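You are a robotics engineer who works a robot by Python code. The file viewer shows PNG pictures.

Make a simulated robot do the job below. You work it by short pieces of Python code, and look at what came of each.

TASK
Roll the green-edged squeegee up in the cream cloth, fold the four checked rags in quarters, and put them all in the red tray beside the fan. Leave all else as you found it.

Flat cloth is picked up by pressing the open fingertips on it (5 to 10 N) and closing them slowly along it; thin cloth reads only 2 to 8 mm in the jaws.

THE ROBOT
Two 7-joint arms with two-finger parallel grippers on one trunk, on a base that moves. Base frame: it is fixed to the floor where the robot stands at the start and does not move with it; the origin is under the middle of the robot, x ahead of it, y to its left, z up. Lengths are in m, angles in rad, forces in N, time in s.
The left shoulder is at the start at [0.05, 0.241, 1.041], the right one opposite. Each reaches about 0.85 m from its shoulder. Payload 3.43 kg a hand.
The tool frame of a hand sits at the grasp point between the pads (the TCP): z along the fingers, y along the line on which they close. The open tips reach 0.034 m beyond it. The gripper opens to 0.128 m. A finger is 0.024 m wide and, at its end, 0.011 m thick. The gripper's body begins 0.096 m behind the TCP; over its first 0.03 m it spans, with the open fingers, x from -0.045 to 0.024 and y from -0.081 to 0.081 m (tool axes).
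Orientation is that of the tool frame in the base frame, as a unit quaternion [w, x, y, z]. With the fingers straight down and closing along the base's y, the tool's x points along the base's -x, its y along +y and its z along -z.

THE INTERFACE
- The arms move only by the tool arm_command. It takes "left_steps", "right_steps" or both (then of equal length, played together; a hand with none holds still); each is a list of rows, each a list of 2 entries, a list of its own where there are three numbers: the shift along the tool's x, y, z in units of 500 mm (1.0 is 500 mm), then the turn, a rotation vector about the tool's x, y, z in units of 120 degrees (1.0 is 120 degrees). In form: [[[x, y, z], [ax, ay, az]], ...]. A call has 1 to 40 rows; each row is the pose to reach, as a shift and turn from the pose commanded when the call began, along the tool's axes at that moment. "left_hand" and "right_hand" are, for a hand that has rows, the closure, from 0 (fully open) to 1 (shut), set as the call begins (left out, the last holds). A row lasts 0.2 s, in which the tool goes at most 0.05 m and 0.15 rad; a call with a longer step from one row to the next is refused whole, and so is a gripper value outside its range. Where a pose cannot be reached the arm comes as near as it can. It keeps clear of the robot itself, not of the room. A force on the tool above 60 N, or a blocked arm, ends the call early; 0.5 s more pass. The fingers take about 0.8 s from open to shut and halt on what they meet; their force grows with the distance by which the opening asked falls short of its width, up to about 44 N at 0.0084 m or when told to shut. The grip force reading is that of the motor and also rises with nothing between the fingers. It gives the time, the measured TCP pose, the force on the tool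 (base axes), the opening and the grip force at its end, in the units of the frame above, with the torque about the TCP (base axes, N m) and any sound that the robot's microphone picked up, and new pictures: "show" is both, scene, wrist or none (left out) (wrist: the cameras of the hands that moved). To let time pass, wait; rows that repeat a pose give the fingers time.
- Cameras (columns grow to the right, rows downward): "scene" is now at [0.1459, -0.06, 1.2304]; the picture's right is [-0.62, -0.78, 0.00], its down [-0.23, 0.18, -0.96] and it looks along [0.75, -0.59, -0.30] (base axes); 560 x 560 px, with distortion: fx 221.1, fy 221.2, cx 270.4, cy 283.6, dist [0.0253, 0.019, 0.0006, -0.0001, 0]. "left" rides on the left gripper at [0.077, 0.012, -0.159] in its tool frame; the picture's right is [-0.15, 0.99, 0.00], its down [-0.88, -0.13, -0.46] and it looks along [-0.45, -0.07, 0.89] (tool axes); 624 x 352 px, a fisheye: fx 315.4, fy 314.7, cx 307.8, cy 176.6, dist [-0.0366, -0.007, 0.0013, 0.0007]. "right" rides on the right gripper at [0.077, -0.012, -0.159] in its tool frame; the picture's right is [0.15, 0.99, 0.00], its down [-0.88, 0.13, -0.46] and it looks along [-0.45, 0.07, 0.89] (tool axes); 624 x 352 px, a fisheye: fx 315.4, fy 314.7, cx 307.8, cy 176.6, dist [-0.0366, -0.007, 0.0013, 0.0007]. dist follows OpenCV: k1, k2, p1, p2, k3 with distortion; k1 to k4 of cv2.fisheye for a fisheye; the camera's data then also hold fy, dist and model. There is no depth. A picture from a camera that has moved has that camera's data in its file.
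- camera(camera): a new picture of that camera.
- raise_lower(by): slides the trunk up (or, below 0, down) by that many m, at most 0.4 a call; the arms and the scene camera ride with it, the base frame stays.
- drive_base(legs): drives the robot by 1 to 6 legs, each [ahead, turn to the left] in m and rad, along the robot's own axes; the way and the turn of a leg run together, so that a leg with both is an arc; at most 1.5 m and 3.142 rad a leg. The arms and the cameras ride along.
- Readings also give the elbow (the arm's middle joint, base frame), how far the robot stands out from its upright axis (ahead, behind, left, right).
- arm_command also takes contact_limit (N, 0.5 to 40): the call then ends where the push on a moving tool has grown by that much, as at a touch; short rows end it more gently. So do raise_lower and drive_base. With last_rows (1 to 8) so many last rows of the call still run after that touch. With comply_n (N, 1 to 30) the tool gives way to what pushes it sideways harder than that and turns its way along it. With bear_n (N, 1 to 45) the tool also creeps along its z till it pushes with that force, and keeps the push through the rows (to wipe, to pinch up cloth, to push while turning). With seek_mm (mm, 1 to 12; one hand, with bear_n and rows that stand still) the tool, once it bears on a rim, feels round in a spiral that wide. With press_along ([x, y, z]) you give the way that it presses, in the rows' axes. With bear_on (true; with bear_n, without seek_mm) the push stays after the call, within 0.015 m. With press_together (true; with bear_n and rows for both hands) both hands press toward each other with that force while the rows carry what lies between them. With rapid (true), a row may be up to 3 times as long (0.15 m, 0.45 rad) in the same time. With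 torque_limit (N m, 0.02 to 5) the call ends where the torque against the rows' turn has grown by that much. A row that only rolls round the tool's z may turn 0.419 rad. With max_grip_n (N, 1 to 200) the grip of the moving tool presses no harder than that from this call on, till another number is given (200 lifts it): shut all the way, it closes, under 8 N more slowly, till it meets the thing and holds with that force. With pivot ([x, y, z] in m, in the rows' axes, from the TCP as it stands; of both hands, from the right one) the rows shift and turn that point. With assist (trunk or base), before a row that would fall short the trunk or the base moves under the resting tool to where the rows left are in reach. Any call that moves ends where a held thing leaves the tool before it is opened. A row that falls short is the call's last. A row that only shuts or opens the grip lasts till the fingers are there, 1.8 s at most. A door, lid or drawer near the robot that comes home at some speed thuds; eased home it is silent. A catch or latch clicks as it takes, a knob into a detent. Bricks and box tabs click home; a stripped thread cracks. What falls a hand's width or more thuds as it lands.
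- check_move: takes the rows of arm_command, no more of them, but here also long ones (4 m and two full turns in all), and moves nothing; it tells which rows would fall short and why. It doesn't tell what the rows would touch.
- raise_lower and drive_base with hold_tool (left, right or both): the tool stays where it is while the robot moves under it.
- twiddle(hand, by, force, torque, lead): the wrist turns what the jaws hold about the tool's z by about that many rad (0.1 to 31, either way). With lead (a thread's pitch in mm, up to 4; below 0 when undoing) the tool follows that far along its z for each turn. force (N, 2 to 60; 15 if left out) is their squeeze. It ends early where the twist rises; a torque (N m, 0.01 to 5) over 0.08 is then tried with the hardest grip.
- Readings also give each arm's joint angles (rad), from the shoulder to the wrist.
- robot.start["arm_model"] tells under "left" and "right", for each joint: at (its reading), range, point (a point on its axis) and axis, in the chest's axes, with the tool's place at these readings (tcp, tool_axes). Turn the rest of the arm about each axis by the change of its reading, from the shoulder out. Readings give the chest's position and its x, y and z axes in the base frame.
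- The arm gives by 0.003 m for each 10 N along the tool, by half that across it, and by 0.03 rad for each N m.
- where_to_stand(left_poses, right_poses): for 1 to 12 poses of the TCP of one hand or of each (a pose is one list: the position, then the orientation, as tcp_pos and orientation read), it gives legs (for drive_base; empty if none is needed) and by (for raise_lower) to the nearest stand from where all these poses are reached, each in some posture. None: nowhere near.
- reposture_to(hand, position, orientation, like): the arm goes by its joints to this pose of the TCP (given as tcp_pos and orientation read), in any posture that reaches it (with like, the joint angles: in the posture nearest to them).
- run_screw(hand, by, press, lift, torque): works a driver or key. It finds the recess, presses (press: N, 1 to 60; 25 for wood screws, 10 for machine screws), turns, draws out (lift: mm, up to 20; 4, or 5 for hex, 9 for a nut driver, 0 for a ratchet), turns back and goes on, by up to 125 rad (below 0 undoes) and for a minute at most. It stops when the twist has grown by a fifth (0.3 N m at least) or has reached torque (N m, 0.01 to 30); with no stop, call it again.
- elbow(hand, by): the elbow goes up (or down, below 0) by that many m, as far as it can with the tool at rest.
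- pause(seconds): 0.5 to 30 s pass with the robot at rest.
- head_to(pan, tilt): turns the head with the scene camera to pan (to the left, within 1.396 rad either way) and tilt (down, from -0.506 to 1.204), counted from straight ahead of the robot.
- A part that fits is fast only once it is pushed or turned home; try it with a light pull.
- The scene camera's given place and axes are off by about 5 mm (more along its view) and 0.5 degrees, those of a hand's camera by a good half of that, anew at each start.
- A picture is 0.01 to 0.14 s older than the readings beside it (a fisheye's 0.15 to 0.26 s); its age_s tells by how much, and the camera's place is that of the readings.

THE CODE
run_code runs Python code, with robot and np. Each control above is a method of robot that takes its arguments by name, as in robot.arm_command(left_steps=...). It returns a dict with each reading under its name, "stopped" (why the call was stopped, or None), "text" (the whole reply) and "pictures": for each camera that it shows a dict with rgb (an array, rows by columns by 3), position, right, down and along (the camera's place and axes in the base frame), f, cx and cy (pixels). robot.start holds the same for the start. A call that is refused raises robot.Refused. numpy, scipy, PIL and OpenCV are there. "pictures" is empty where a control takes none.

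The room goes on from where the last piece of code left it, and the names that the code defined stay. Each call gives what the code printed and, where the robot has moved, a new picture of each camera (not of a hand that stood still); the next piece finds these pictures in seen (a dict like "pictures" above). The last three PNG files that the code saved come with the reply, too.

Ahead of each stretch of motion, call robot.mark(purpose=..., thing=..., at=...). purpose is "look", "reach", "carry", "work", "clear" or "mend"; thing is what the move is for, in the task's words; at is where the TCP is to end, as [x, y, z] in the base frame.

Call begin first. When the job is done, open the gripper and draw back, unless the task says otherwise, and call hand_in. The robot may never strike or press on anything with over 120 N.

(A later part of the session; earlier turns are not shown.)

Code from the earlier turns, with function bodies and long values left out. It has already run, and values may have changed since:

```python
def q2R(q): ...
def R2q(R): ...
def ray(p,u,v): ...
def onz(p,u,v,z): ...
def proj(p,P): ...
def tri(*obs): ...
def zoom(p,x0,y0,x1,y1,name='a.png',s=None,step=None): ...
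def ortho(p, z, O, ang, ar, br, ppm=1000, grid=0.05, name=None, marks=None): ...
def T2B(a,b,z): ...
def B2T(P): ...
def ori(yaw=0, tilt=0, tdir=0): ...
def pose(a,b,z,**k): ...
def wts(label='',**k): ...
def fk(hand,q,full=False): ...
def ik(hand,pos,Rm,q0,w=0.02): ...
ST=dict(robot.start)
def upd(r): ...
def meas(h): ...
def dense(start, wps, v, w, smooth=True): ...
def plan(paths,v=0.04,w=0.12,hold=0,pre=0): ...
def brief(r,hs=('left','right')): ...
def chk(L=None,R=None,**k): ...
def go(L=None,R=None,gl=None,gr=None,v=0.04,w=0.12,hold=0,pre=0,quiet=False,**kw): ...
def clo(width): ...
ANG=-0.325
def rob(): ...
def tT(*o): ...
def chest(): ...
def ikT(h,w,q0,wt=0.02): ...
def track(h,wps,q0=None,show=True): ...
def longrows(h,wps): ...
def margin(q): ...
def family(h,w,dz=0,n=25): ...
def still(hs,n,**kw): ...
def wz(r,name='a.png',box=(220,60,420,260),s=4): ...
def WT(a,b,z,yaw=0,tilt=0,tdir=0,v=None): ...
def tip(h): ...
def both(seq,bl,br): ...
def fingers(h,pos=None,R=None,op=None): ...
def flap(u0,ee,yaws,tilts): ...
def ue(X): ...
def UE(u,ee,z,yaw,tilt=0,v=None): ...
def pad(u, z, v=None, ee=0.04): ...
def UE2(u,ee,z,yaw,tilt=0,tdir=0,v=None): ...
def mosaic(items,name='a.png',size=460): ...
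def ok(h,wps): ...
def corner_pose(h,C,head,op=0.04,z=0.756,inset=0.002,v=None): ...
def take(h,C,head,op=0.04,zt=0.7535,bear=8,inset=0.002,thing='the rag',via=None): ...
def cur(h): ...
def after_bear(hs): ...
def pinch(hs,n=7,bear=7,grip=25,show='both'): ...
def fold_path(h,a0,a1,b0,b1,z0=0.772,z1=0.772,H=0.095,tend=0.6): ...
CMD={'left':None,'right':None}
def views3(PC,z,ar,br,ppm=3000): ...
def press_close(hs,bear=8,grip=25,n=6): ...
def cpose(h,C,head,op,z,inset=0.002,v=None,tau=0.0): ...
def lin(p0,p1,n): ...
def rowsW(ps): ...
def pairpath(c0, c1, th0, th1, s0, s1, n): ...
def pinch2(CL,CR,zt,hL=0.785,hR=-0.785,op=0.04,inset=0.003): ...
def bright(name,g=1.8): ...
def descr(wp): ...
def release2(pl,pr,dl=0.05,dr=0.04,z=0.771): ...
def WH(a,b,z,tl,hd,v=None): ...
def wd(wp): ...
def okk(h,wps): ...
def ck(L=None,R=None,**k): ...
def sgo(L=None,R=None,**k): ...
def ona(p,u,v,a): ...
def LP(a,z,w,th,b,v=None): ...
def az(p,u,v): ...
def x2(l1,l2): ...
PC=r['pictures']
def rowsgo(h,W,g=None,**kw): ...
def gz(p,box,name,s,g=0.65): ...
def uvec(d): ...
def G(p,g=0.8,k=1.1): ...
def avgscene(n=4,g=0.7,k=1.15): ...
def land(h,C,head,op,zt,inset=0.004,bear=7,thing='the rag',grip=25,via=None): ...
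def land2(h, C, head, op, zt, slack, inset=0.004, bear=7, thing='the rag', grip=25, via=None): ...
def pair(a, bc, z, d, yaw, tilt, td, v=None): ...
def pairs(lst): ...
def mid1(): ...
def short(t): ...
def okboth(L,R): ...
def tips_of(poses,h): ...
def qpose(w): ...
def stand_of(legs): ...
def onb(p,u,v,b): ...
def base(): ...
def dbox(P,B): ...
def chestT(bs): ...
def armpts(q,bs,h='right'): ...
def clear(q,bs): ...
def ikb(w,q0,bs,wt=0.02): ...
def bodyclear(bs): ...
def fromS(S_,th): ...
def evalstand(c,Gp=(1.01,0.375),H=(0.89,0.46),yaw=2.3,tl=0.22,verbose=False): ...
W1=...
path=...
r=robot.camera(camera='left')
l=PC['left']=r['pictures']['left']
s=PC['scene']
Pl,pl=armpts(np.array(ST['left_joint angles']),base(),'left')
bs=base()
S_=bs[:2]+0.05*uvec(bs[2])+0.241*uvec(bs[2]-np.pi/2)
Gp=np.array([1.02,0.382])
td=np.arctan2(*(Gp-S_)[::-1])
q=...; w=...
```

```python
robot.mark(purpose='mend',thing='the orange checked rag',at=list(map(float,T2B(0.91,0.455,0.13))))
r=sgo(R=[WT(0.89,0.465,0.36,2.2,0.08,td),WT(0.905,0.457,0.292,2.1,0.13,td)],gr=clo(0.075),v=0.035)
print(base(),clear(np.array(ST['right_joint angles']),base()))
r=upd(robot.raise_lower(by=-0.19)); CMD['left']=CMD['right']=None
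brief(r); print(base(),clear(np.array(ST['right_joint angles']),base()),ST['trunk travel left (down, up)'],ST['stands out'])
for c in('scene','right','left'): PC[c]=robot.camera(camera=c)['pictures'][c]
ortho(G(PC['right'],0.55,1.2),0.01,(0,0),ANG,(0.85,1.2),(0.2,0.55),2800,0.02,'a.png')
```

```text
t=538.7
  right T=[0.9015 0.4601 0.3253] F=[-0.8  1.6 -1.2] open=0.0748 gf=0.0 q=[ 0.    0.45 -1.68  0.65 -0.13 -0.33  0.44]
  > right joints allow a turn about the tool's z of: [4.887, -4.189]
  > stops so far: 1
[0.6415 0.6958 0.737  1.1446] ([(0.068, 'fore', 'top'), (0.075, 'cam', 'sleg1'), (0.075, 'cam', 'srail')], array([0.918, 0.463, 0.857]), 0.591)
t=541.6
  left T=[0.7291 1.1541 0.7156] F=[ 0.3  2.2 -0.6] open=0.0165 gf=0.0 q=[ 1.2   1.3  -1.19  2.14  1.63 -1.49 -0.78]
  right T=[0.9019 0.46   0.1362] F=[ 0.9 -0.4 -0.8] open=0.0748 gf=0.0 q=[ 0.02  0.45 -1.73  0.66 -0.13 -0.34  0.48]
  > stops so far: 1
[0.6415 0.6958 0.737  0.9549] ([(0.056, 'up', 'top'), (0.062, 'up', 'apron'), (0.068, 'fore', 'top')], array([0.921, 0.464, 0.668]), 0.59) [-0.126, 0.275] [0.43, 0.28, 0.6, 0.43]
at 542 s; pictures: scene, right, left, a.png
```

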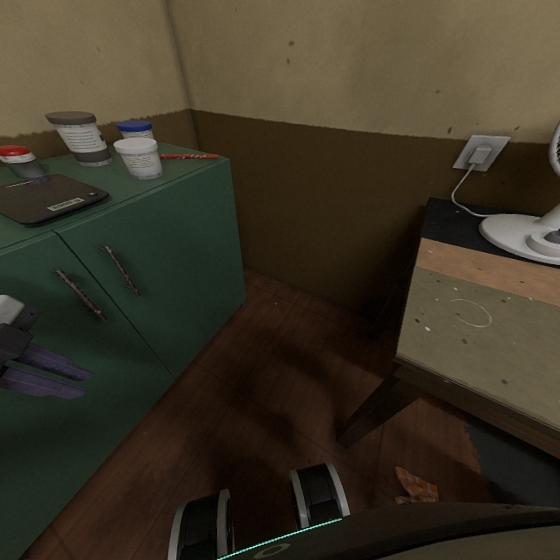

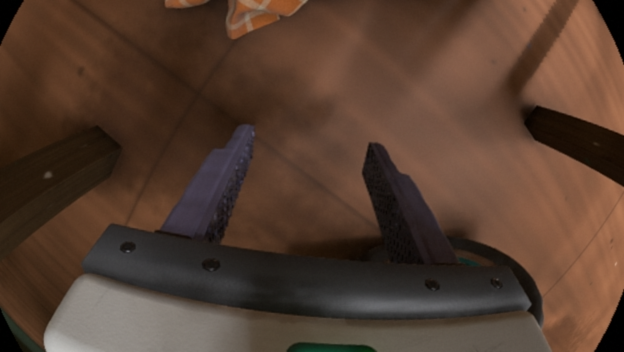

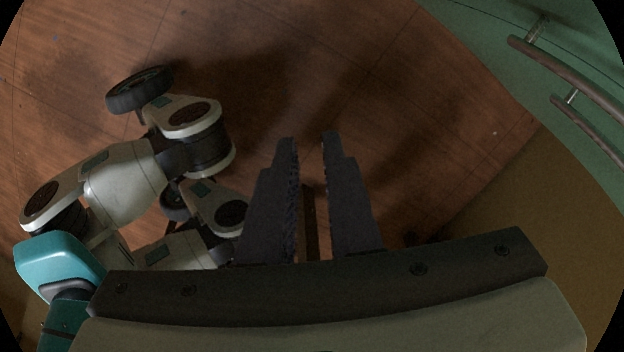

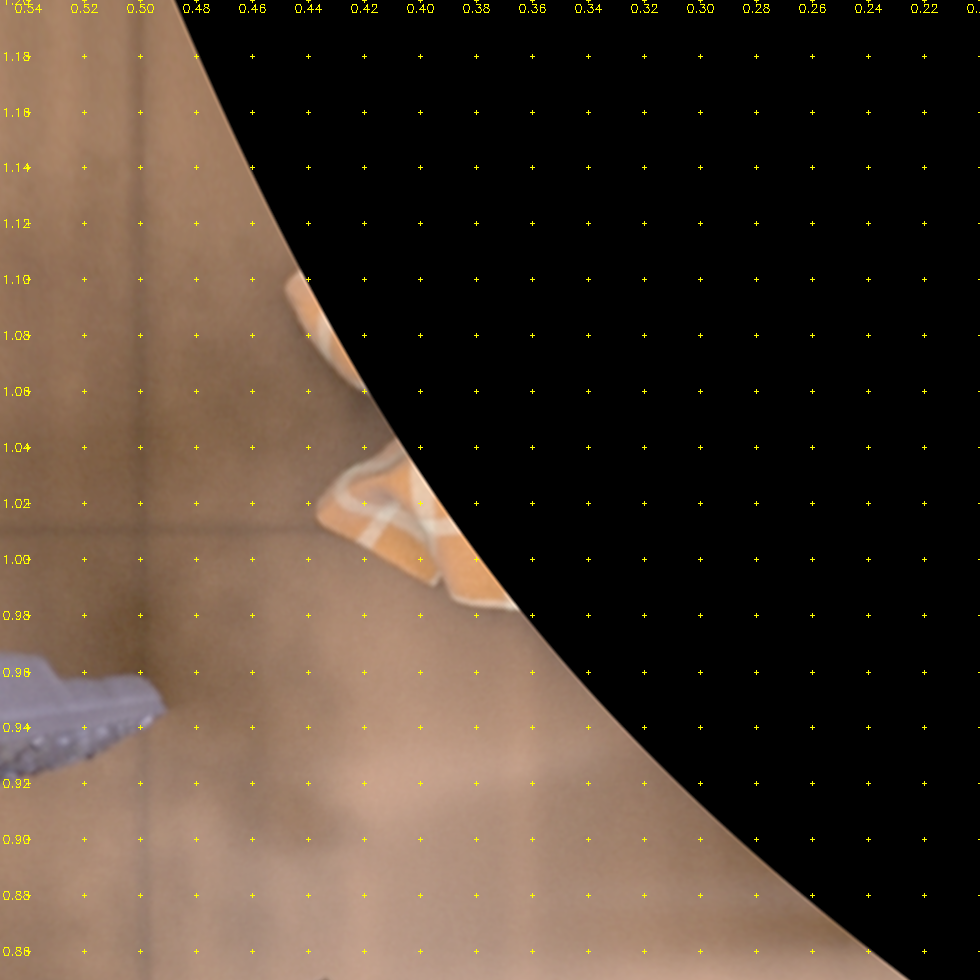

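```python
s=PC['scene']
for z in (0.3,0.35): print('knee',B2T(onz(s,333,463,z)),B2T(onz(s,348,510,z)))
print('bench foot',B2T(onz(s,337,440,0)),B2T(onz(s,347,447,0)))
r=upd(robot.raise_lower(by=-0.062)); CMD['left']=CMD['right']=None
print(base(),tip('right'),r['stopped'])
robot.mark(purpose='mend',thing='the orange checked rag',at=list(map(float,T2B(1.01,0.385,0.04))))
r=sgo(R=[WT(0.985,0.41,0.055,2.1,0.22,td)],v=0.025,hold=1,show='both'); PC.update(r['pictures'])
print(base(),clear(np.array(ST['right_joint angles']),base()))
ortho(G(PC['right'],0.6,1.15),0.008,(0,0),ANG,(0.90,1.15),(0.25,0.50),4000,0.02,'a.png')
```

```text
knee [0.9248 0.6786 0.3   ] [0.8616 0.6207 0.3   ]
knee [0.9149 0.6854 0.35  ] [0.8556 0.631  0.35  ]
bench foot [1.0606 0.6469 0.    ] [1.0597 0.6062 0.    ]
[0.6415 0.6958 0.737  0.8927] [0.905  0.4573 0.0404] None
t=544.5
  right T=[0.9793 0.4145 0.0884] F=[-2.6  1.4 -1. ] open=0.0748 gf=0.1 q=[ 0.07  0.56 -1.76  0.64 -0.01 -0.3   0.38]
  > right joints allow a turn about the tool's z of: [6.283, -4.189]
  > stops so far: 1
[0.6415 0.6958 0.737  0.8927] ([(0.038, 'up', 'apron'), (0.046, 'fore', 'apron'), (0.049, 'up', 'top')], array([0.951, 0.453, 0.619]), 0.591)
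at 544 s; pictures: scene, right, left, a.png
```

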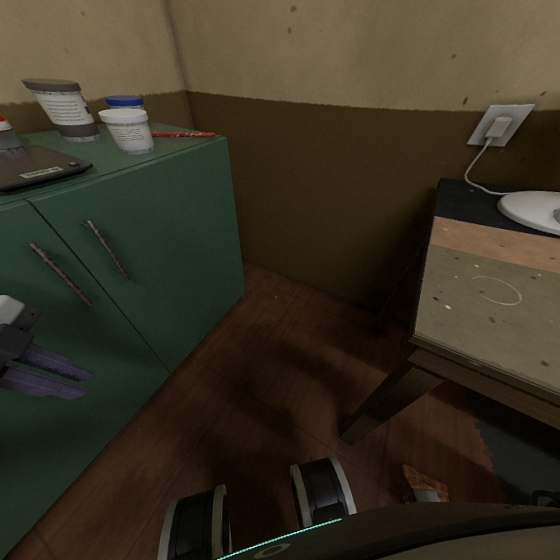

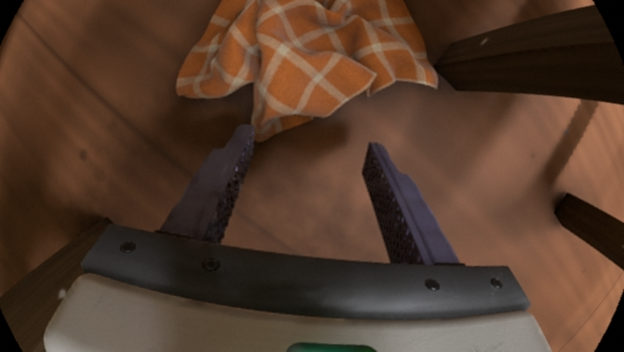

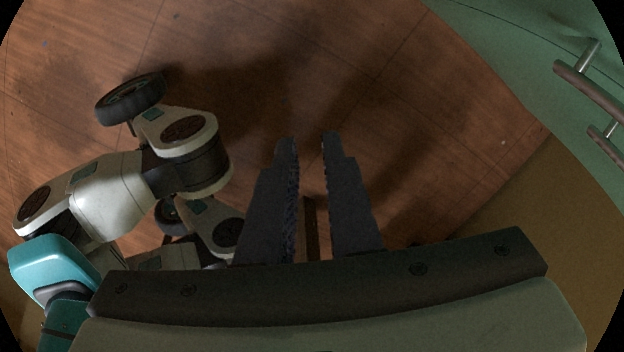

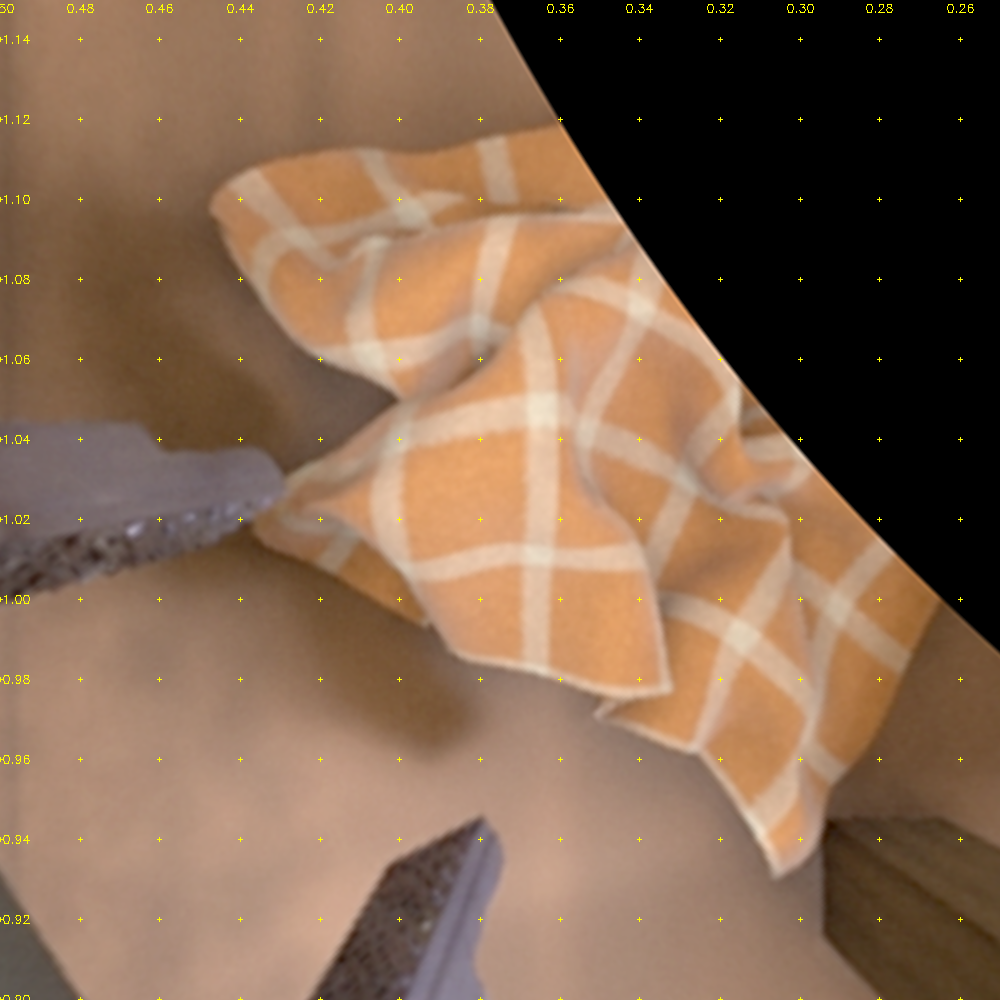

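```python
r=upd(robot.raise_lower(by=-0.026)); CMD['left']=CMD['right']=None
print(base(),tip('right'),r['stopped'])
Gp=np.array([1.019,0.384])
r=sgo(R=[WT(*Gp,0.046,2.1,0.22,td)],v=0.02,gr=clo(0.08))
print(clear(np.array(ST['right_joint angles']),base()))
r=upd(robot.raise_lower(by=-0.034)); CMD['left']=CMD['right']=None
brief(r,['right']); print(base(),tip('right'),ST['trunk travel left (down, up)'],clear(np.array(ST['right_joint angles']),base()))
print(ck(None,[WT(*Gp,0.001,2.1,0.15,td)]))
r=robot.camera(camera='right'); PC['right']=r['pictures']['right']
zoom(G(PC['right'],0.6,1.15),120,0,520,260,'a.png',s=3)
```

```text
[0.6415 0.6958 0.737  0.8668] [0.9847 0.4093 0.0292] None
t=546.6
  right T=[1.0143 0.389  0.0788] F=[-1.7 -0.2 -1.5] open=0.0796 gf=0.1 q=[ 0.09  0.65 -1.74  0.69 -0.03 -0.25  0.37]
  > right joints allow a turn about the tool's z of: [6.283, -4.363]
  > stops so far: 1
([(0.025, 'up', 'apron'), (0.033, 'fore', 'apron'), (0.039, 'body', 'sleg1')], array([0.971, 0.436, 0.609]), 0.588)
t=547.7
  right T=[1.0144 0.3894 0.0451] F=[-0.2 -0.1 -0.5] open=0.0799 gf=0.2 q=[ 0.09  0.65 -1.76  0.69 -0.04 -0.26  0.4 ]
  > stops so far: 1
[0.6415 0.6958 0.737  0.8326] [1.0199 0.3843 0.0119] [-0.004, 0.397] ([(0.039, 'body', 'sleg1'), (0.039, 'body', 'srail'), (0.04, 'up', 'apron')], array([0.972, 0.436, 0.575]), 0.587)
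every row is in reach
at 548 s; pictures: scene, right, left, a.png
```

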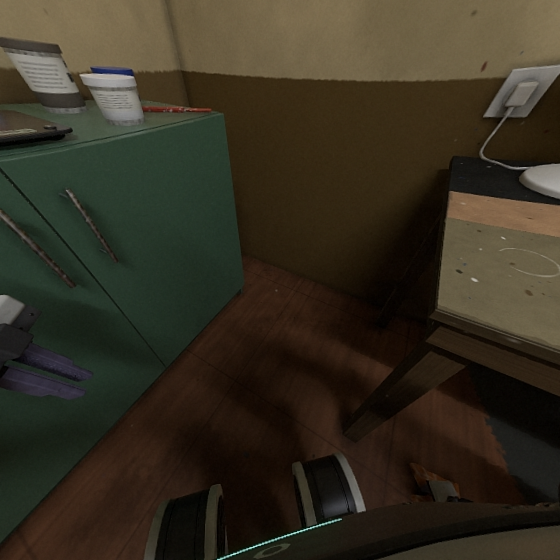

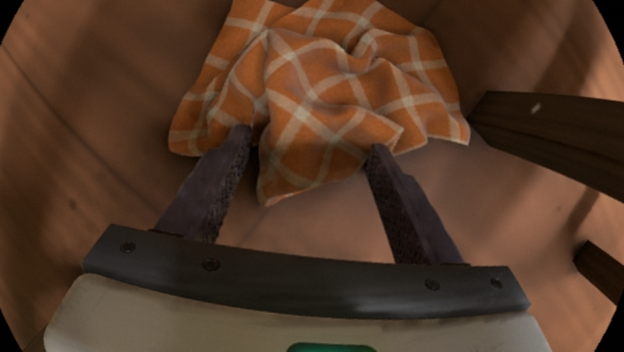

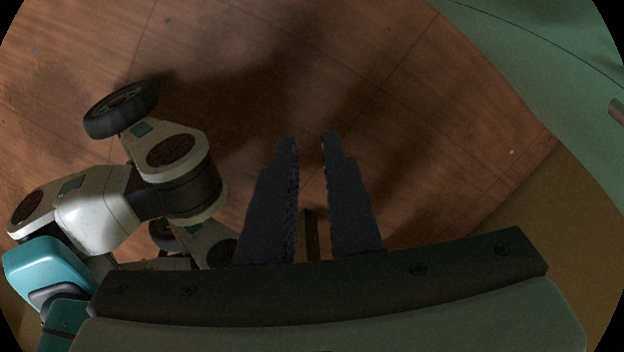

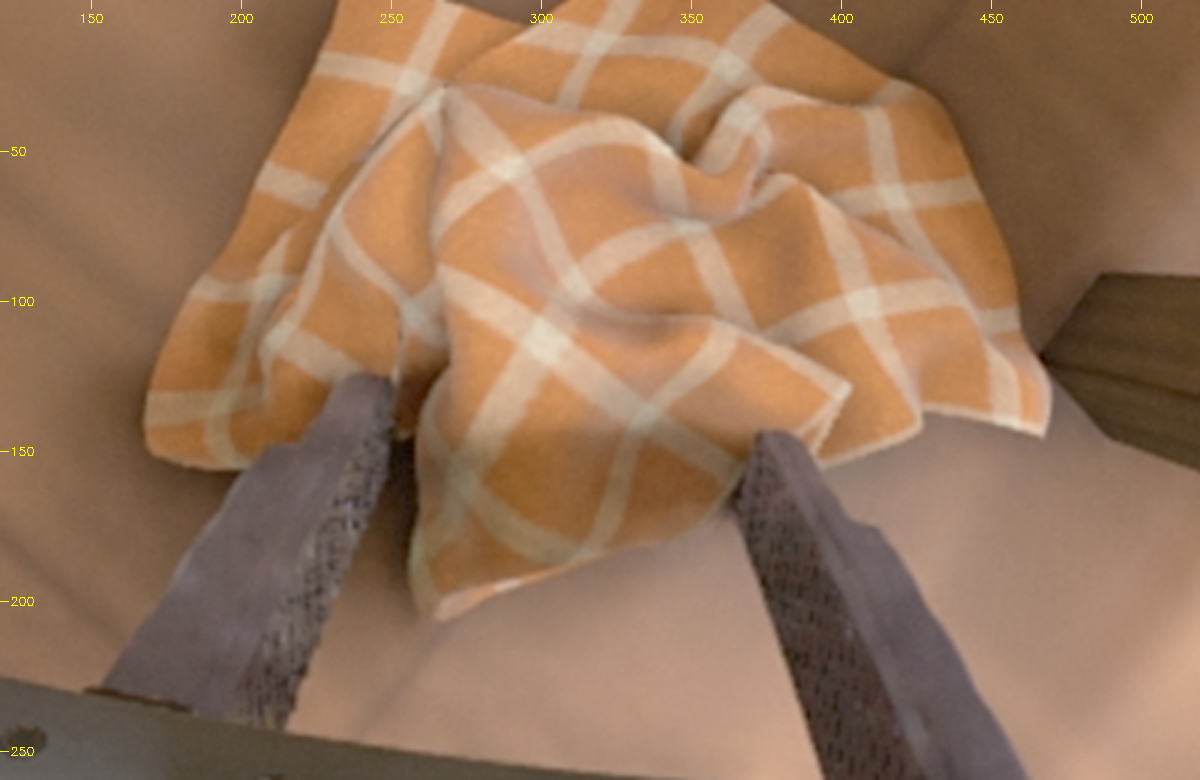

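```python
r=sgo(R=[WT(*Gp,0.005,2.1,0.17,-0.9,v=0.005)],quiet=True)
r=pinch(['right'],n=2,bear=4,grip=25); PC.update(r['pictures'])
print(base(),clear(np.array(ST['right_joint angles']),base()))
```

```text
t=549.2
  right T=[1.0148 0.3887 0.0377] F=[-0.1 -1.1  0.2] open=0.0799 gf=0.3 q=[ 0.11  0.61 -1.82  0.57  0.04 -0.12  0.37]
  > right joints allow a turn about the tool's z of: [6.283, -4.712]
  > stops so far: 1
t=553.8
  right T=[1.0158 0.3882 0.0361] F=[-0.9  0.3  2.4] open=0.0051 gf=27.5 q=[ 0.11  0.6  -1.84  0.55  0.06 -0.1   0.37]
  > right joints allow a turn about the tool's z of: [6.283, -4.712]
  > stops so far: 1
right tip [1.0195 0.3837 0.0026]
[0.6415 0.6958 0.737  0.8327] ([(0.036, 'body', 'sleg1'), (0.036, 'body', 'srail'), (0.049, 'up', 'apron')], array([0.965, 0.45 , 0.567]), 0.598)
at 554 s; pictures: scene, right
```

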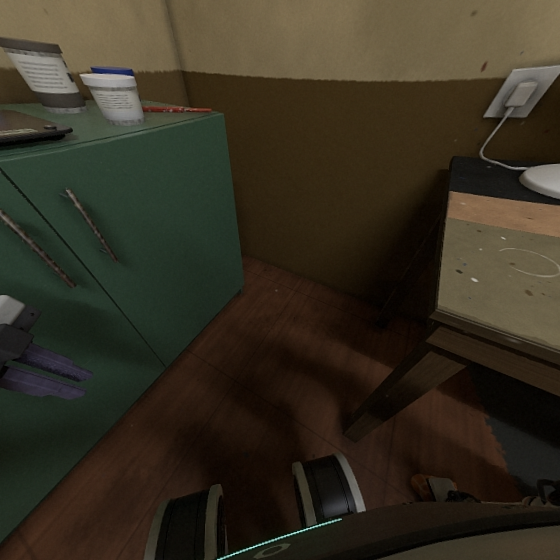

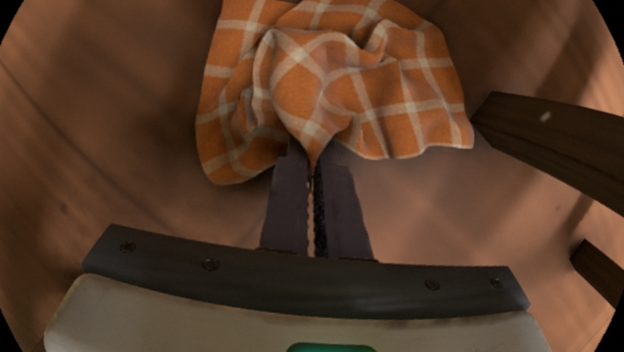

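```python
robot.mark(purpose='mend',thing='the orange checked rag',at=list(map(float,T2B(0.90,0.46,0.325))))
r=upd(robot.raise_lower(by=0.04)); CMD['left']=CMD['right']=None
print(base(),tip('right'),r['stopped'],clear(np.array(ST['right_joint angles']),base()))
assert not r['stopped']
r=sgo(R=[WT(0.96,0.425,0.03,2.1,0.17,td),WT(0.90,0.46,0.022,2.1,0.13,td)],v=0.03)
print(clear(np.array(ST['right_joint angles']),base()))
assert not r['stopped']
r=upd(robot.raise_lower(by=1.1445-base()[3])); CMD['left']=CMD['right']=None
brief(r,['right']); print(base(),tip('right'),clear(np.array(ST['right_joint angles']),base()))
```

```text
[0.6415 0.6958 0.737  0.8723] [1.0179 0.3837 0.0409] None ([(0.034, 'up', 'apron'), (0.036, 'body', 'sleg1'), (0.036, 'body', 'srail')], array([0.964, 0.452, 0.605]), 0.599)
Traceback (most recent call last):
  File "code228", line 5, in <module>
    r=sgo(R=[WT(0.96,0.425,0.03,2.1,0.17,td),WT(0.90,0.46,0.022,2.1,0.13,td)],v=0.03)
  File "code155", line 10, in sgo
    if 'every row is in reach' not in t: raise RuntimeError(t)
                                         ^^^^^^^^^^^^^^^^^^^^^
RuntimeError: right hand would fall short: row 6 (row 6: the arm would meet the robot's body; short by 0.003 m and 0.0 rad; no clear posture reaches the last pose from here; with assist the robot looks for a place from which the rows are in reach)
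at 555 s; pictures: scene, right, left
```

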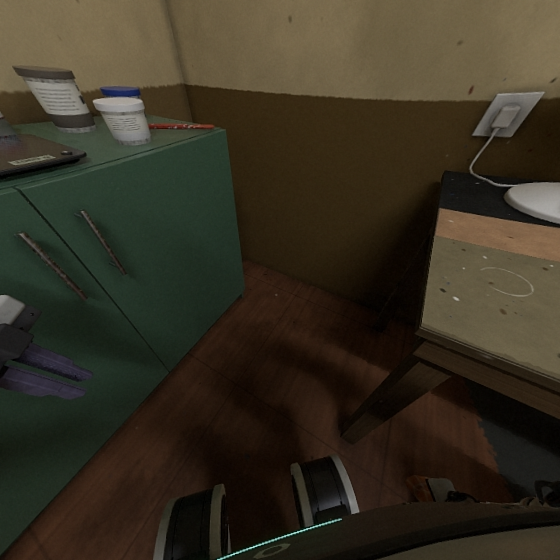

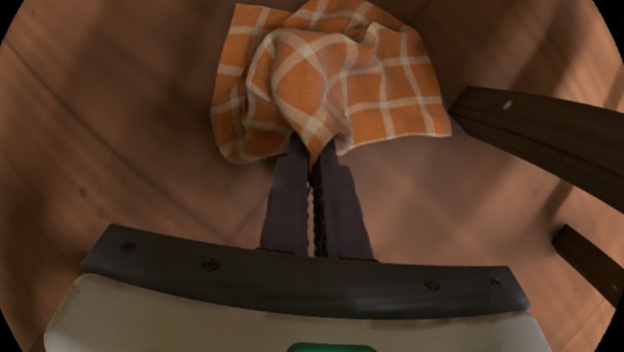

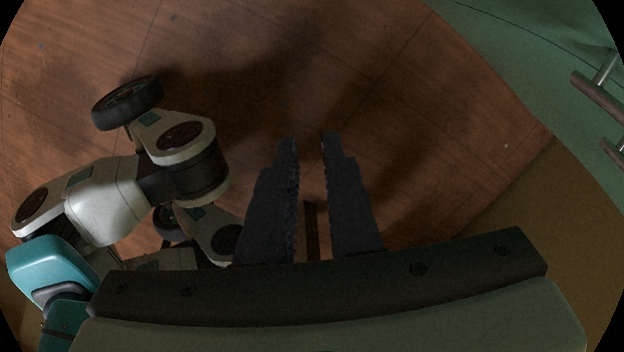

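```python
r=sgo(R=[WT(0.96,0.425,0.03,2.1,0.17,td),WT(0.917,0.45,0.022,2.1,0.15,td)],v=0.03)
print(clear(np.array(ST['right_joint angles']),base()))
assert not r['stopped']
q=np.array(ST['right_joint angles'])
print([clear(q,tuple(base()[:3])+(z,))[0][0] for z in np.arange(0.88,1.15,0.04)])
assert min(clear(q,tuple(base()[:3])+(z,))[0][0][0] for z in np.arange(0.88,1.15,0.02))>0.025
r=upd(robot.raise_lower(by=1.1445-base()[3])); CMD['left']=CMD['right']=None
brief(r,['right']); print(base(),tip('right'),clear(np.array(ST['right_joint angles']),base()))
```

```text
t=556.5
  right T=[0.9141 0.4529 0.0558] F=[ 0.9 -1.5 -0.9] open=0.0051 gf=27.4 q=[ 0.01  0.47 -1.67  0.66 -0.11 -0.35  0.4 ]
  > right joints allow a turn about the tool's z of: [0.349, -1.047]
  > stops so far: 1
([(0.07, 'cam', 'sleg1'), (0.07, 'cam', 'srail'), (0.074, 'up', 'apron')], array([0.923, 0.46 , 0.587]), 0.59)
[(0.07, 'cam', 'sleg1'), (0.061, 'up', 'apron'), (0.053, 'up', 'top'), (0.043, 'up', 'top'), (0.042, 'up', 'top'), (0.049, 'up', 'top'), (0.058, 'fore', 'top')]
t=560.4
  right T=[0.9137 0.4535 0.3279] F=[-1.6 -0.5 -3.4] open=0.0051 gf=27.9 q=[ 0.01  0.47 -1.69  0.65 -0.11 -0.34  0.42]
  > stops so far: 1
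[0.6415 0.6958 0.737  1.1453] [0.9174 0.45   0.2943] ([(0.062, 'fore', 'top'), (0.071, 'cam', 'sleg1'), (0.071, 'cam', 'srail')], array([0.923, 0.462, 0.859]), 0.59)
at 561 s; pictures: scene, right, left
```

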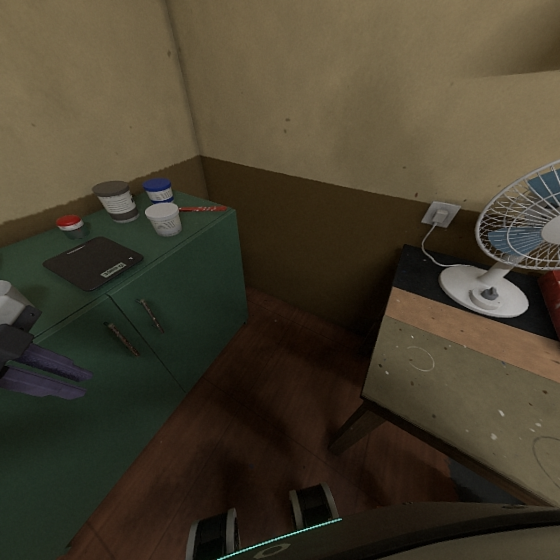

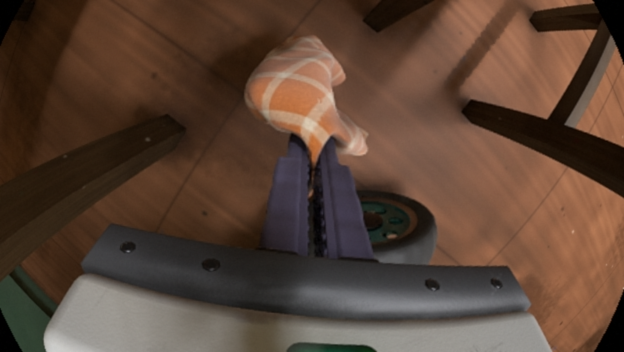

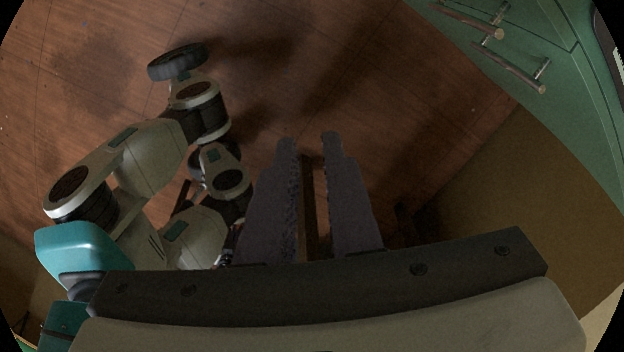

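```python
robot.mark(purpose='mend',thing='the orange checked rag',at=list(map(float,T2B(0.885,0.465,0.50))))
r=sgo(R=[WT(0.89,0.465,0.36,2.2,0.08,td),WT(0.885,0.465,0.47,2.3,0,0)],v=0.035)
print(clear(np.array(ST['right_joint angles']),base()))
assert not r['stopped']
bs=base(); d=(bs[1]-0.585)/np.sin(bs[2])
r=upd(robot.drive_base(legs=[[-float(d),0.0],[0.0,-float(bs[2])]],hold_tool='right')); CMD['left']=CMD['right']=None
brief(r); print(base(),clear(np.array(ST['right_joint angles']),base())); PC.update(r['pictures'])
```

```text
t=563.4
  right T=[0.8845 0.4643 0.5043] F=[-0.9  0.3 -2. ] open=0.0051 gf=27.1 q=[ 0.1   1.09 -1.79  1.77 -0.15 -0.69  0.22]
  > right joints allow a turn about the tool's z of: [5.236, -3.665]
  > stops so far: 1
([(0.055, 'cam', 'top'), (0.062, 'fore', 'top'), (0.064, 'cam', 'apron')], array([1.028, 0.363, 0.984]), 0.417)
t=573.8
  left T=[0.8843 0.8747 0.9048] F=[ 0.7 -0.8 -0.2] open=0.0165 gf=0.0 q=[ 1.19  1.29 -1.18  2.13  1.63 -1.49 -0.78]
  right T=[0.8871 0.4725 0.5042] F=[-1.4 -0.3 -0.7] open=0.0051 gf=26.5 q=[ 0.87  0.32 -1.94  1.2   1.01 -0.85 -1.08]
  > stops so far: 1
[0.5211 0.5842 0.023  1.1452] ([(0.049, 'cam', 'top'), (0.058, 'cam', 'apron'), (0.079, 'body', 'apron')], array([0.802, 0.269, 0.945]), 0.527)
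at 574 s; pictures: scene, right, left
```

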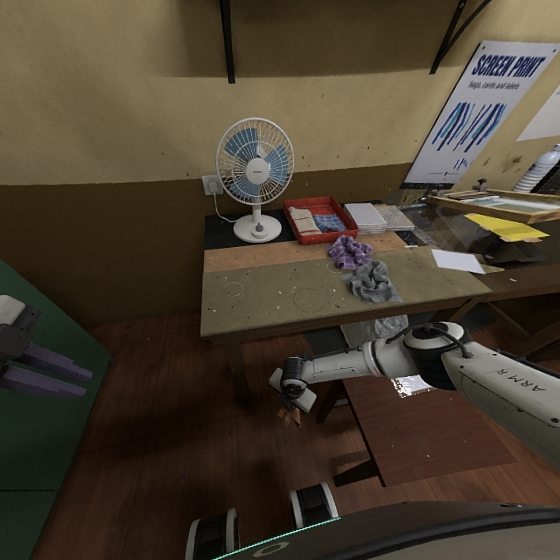

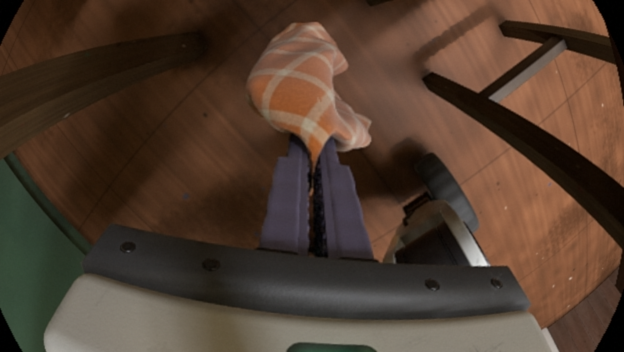

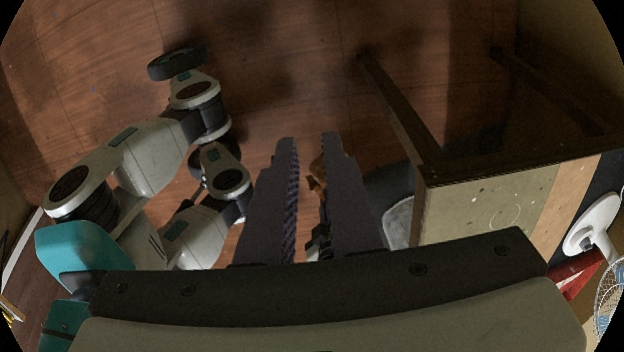

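```python
robot.mark(purpose='mend',thing='the orange checked rag',at=list(map(float,T2B(0.90,0.47,1.07))))
Rw=[WT(0.875,0.47,0.62,2.25,0,0),WT(0.88,0.47,0.80,1.9,0.15,0.5),WT(0.92,0.48,1.05,1.571,0.45,0.8)]
q=np.array(ST['right_joint angles']); bs=base()
for w in Rw:
    q,e1,e2=ikb(w,q,bs); print(np.round(q,2),round(e1,4),clear(q,bs))
r=sgo(R=Rw,v=0.04,hold=3,show='both'); PC.update(r['pictures'])
S=avgscene(3,0.6,1.2); zoom(S,230,220,430,440,'a.png',s=5)
r=robot.camera(camera='left'); PC['left']=r['pictures']['left']
```

```text
[ 1.11  0.55 -1.87  1.79  1.02 -1.17 -0.81] 0.0 ([(0.072, 'body', 'top'), (0.074, 'cam', 'top'), (0.092, 'body', 'apron')], array([0.822, 0.203, 1.018]), 0.412)
[ 1.36  0.75 -1.65  2.25  1.18 -1.42 -0.35] 0.0 ([(0.099, 'fing', 'top'), (0.128, 'fing', 'apron'), (0.196, 'fing', 'bleg')], array([0.816, 0.153, 1.093]), 0.299)
[ 1.75  0.9  -1.2   2.23  1.73 -1.53 -0.16] 0.0 ([(0.302, 'fing', 'top'), (0.332, 'fing', 'apron'), (0.386, 'fing', 'bleg')], array([0.785, 0.118, 1.19 ]), 0.305)
t=578.5
  right T=[0.9091 0.4697 1.081 ] F=[-1.2 -0.6 -2.5] open=0.0048 gf=26.3 q=[ 1.74  0.9  -1.19  2.22  1.72 -1.53 -0.17]
  > right joints allow a turn about the tool's z of: [3.142, -2.793]
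  > stops so far: 1
at 580 s; pictures: scene, right, a.png
```

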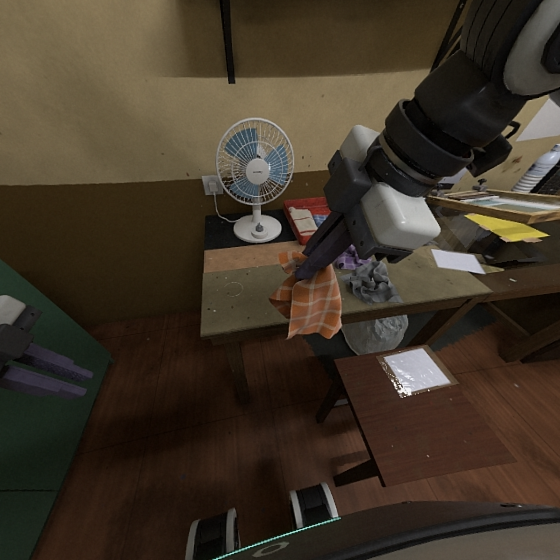

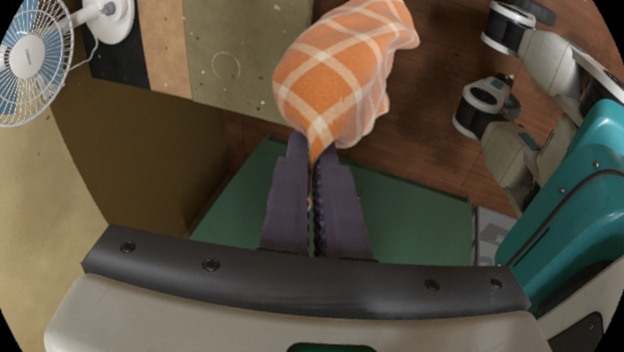

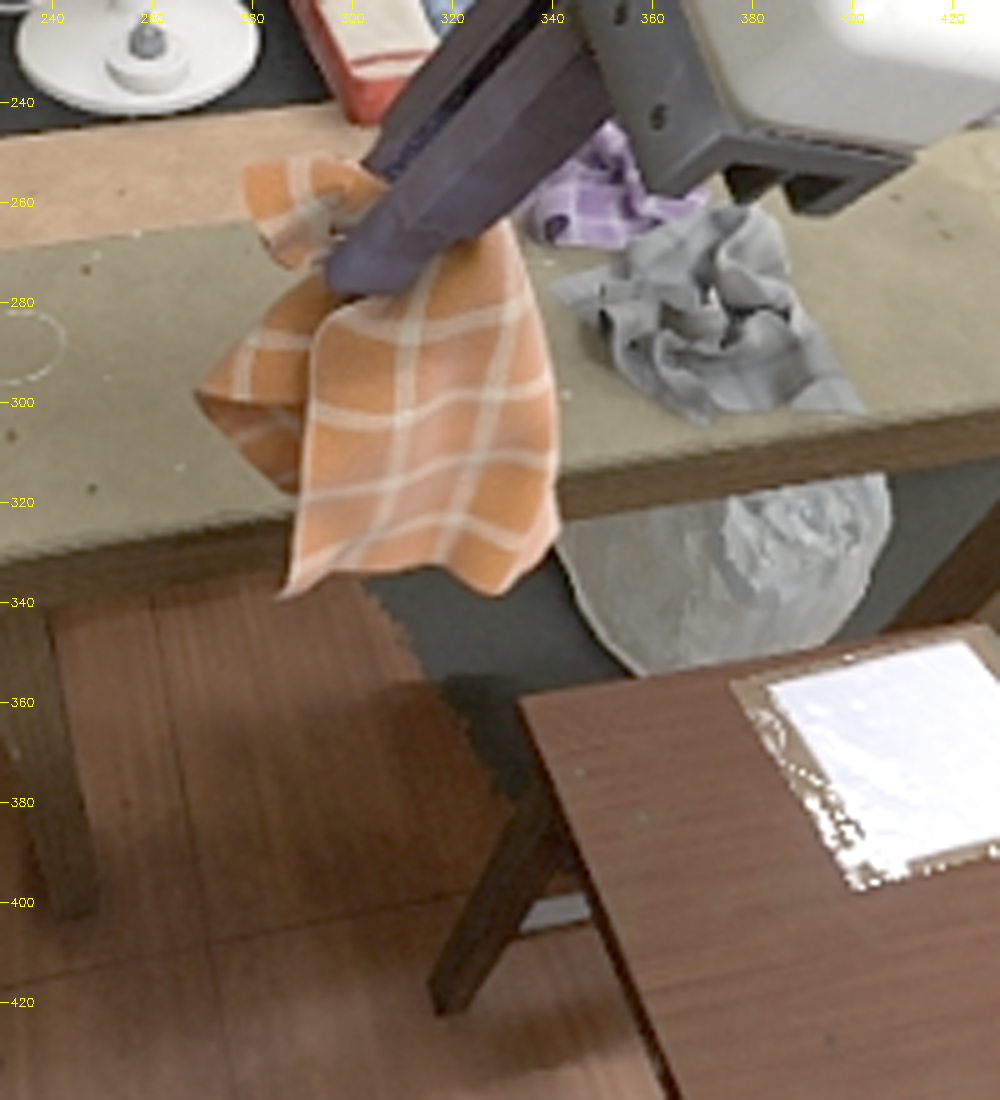

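```python
bs=base()
robot.mark(purpose='mend',thing='the orange checked rag',at=list(map(float,T2B(1.163,0.465,1.08))))
r=upd(robot.drive_base(legs=[[float(0.777-bs[0]),-float(bs[2])]])); CMD['left']=CMD['right']=None
brief(r); print(base(),tip('right'),tip('left')); PC.update(r['pictures'])
S=avgscene(3,0.6,1.2)
ortho(S,0.755,(0,0),ANG,(1.0,1.45),(0.0,0.75),1700,0.05,'a.png')
for c in('right','left'): PC[c]=robot.camera(camera=c)['pictures'][c]
```

```text
t=581.6
  left T=[1.1506 0.8653 0.9048] F=[0.8 0.8 0.3] open=0.0165 gf=0.1 q=[ 1.19  1.29 -1.18  2.14  1.62 -1.49 -0.78]
  right T=[1.164  0.4602 1.0807] F=[-1.9 -1.3 -2.1] open=0.0048 gf=26.5 q=[ 1.74  0.9  -1.19  2.22  1.72 -1.53 -0.17]
  > stops so far: 1
[ 0.7792  0.5851 -0.005   1.1456] [1.1746 0.4704 1.0501] [1.1511 0.8585 0.8715]
at 584 s; pictures: scene, right, left, a.png
```

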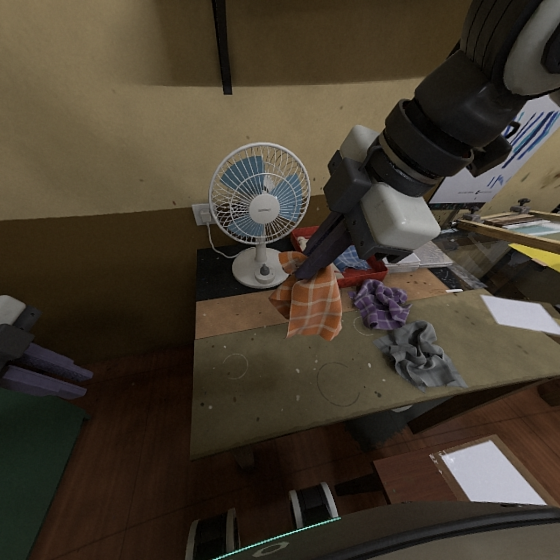

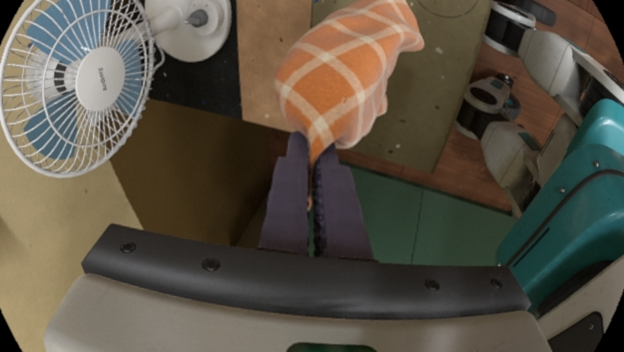

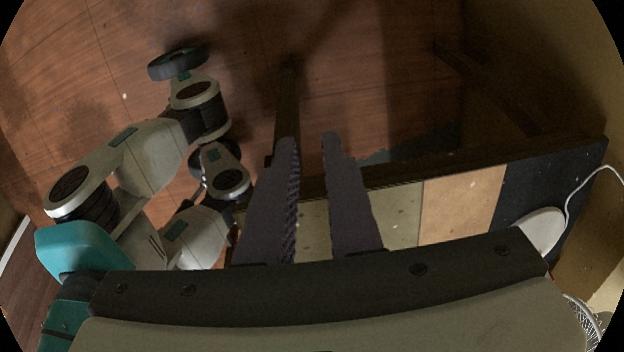

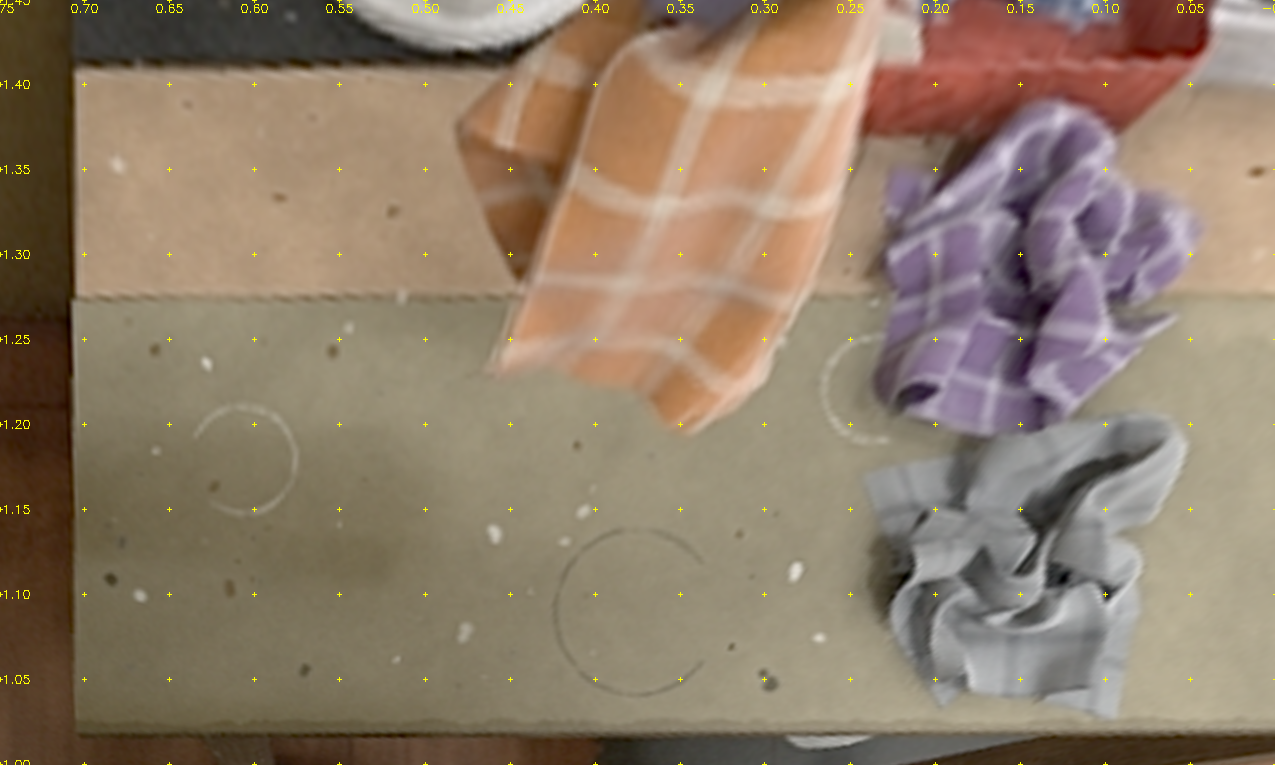

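```python
Lw=[WT(1.14,0.76,0.90,-1.571,0.8,-1.571),WT(1.13,0.63,0.92,-1.571,1.35,-1.571)]
robot.mark(purpose='reach',thing='the orange checked rag',at=list(map(float,T2B(1.13,0.663,0.927))))
r=sgo(L=Lw,gl=clo(0.06),hold=1,show='both'); PC.update(r['pictures'])
S=avgscene(3,0.6,1.2); zoom(S,250,230,360,350,'a.png',s=9)
r=robot.camera(camera='left'); PC['left']=r['pictures']['left']
zoom(G(PC['left'],0.6,1.15),180,0,440,220,'b.png',s=5)
```

```text
t=586.6
  left T=[1.1307 0.6637 0.9282] F=[ 0.6 -0.6 -0.9] open=0.0596 gf=0.0 q=[ 0.69  1.17 -1.12  2.06  2.55 -0.69 -1.59]
  > left joints allow a turn about the tool's z of: [1.92, -4.712]
  > stops so far: 1
at 587 s; pictures: scene, left, a.png, b.png
```

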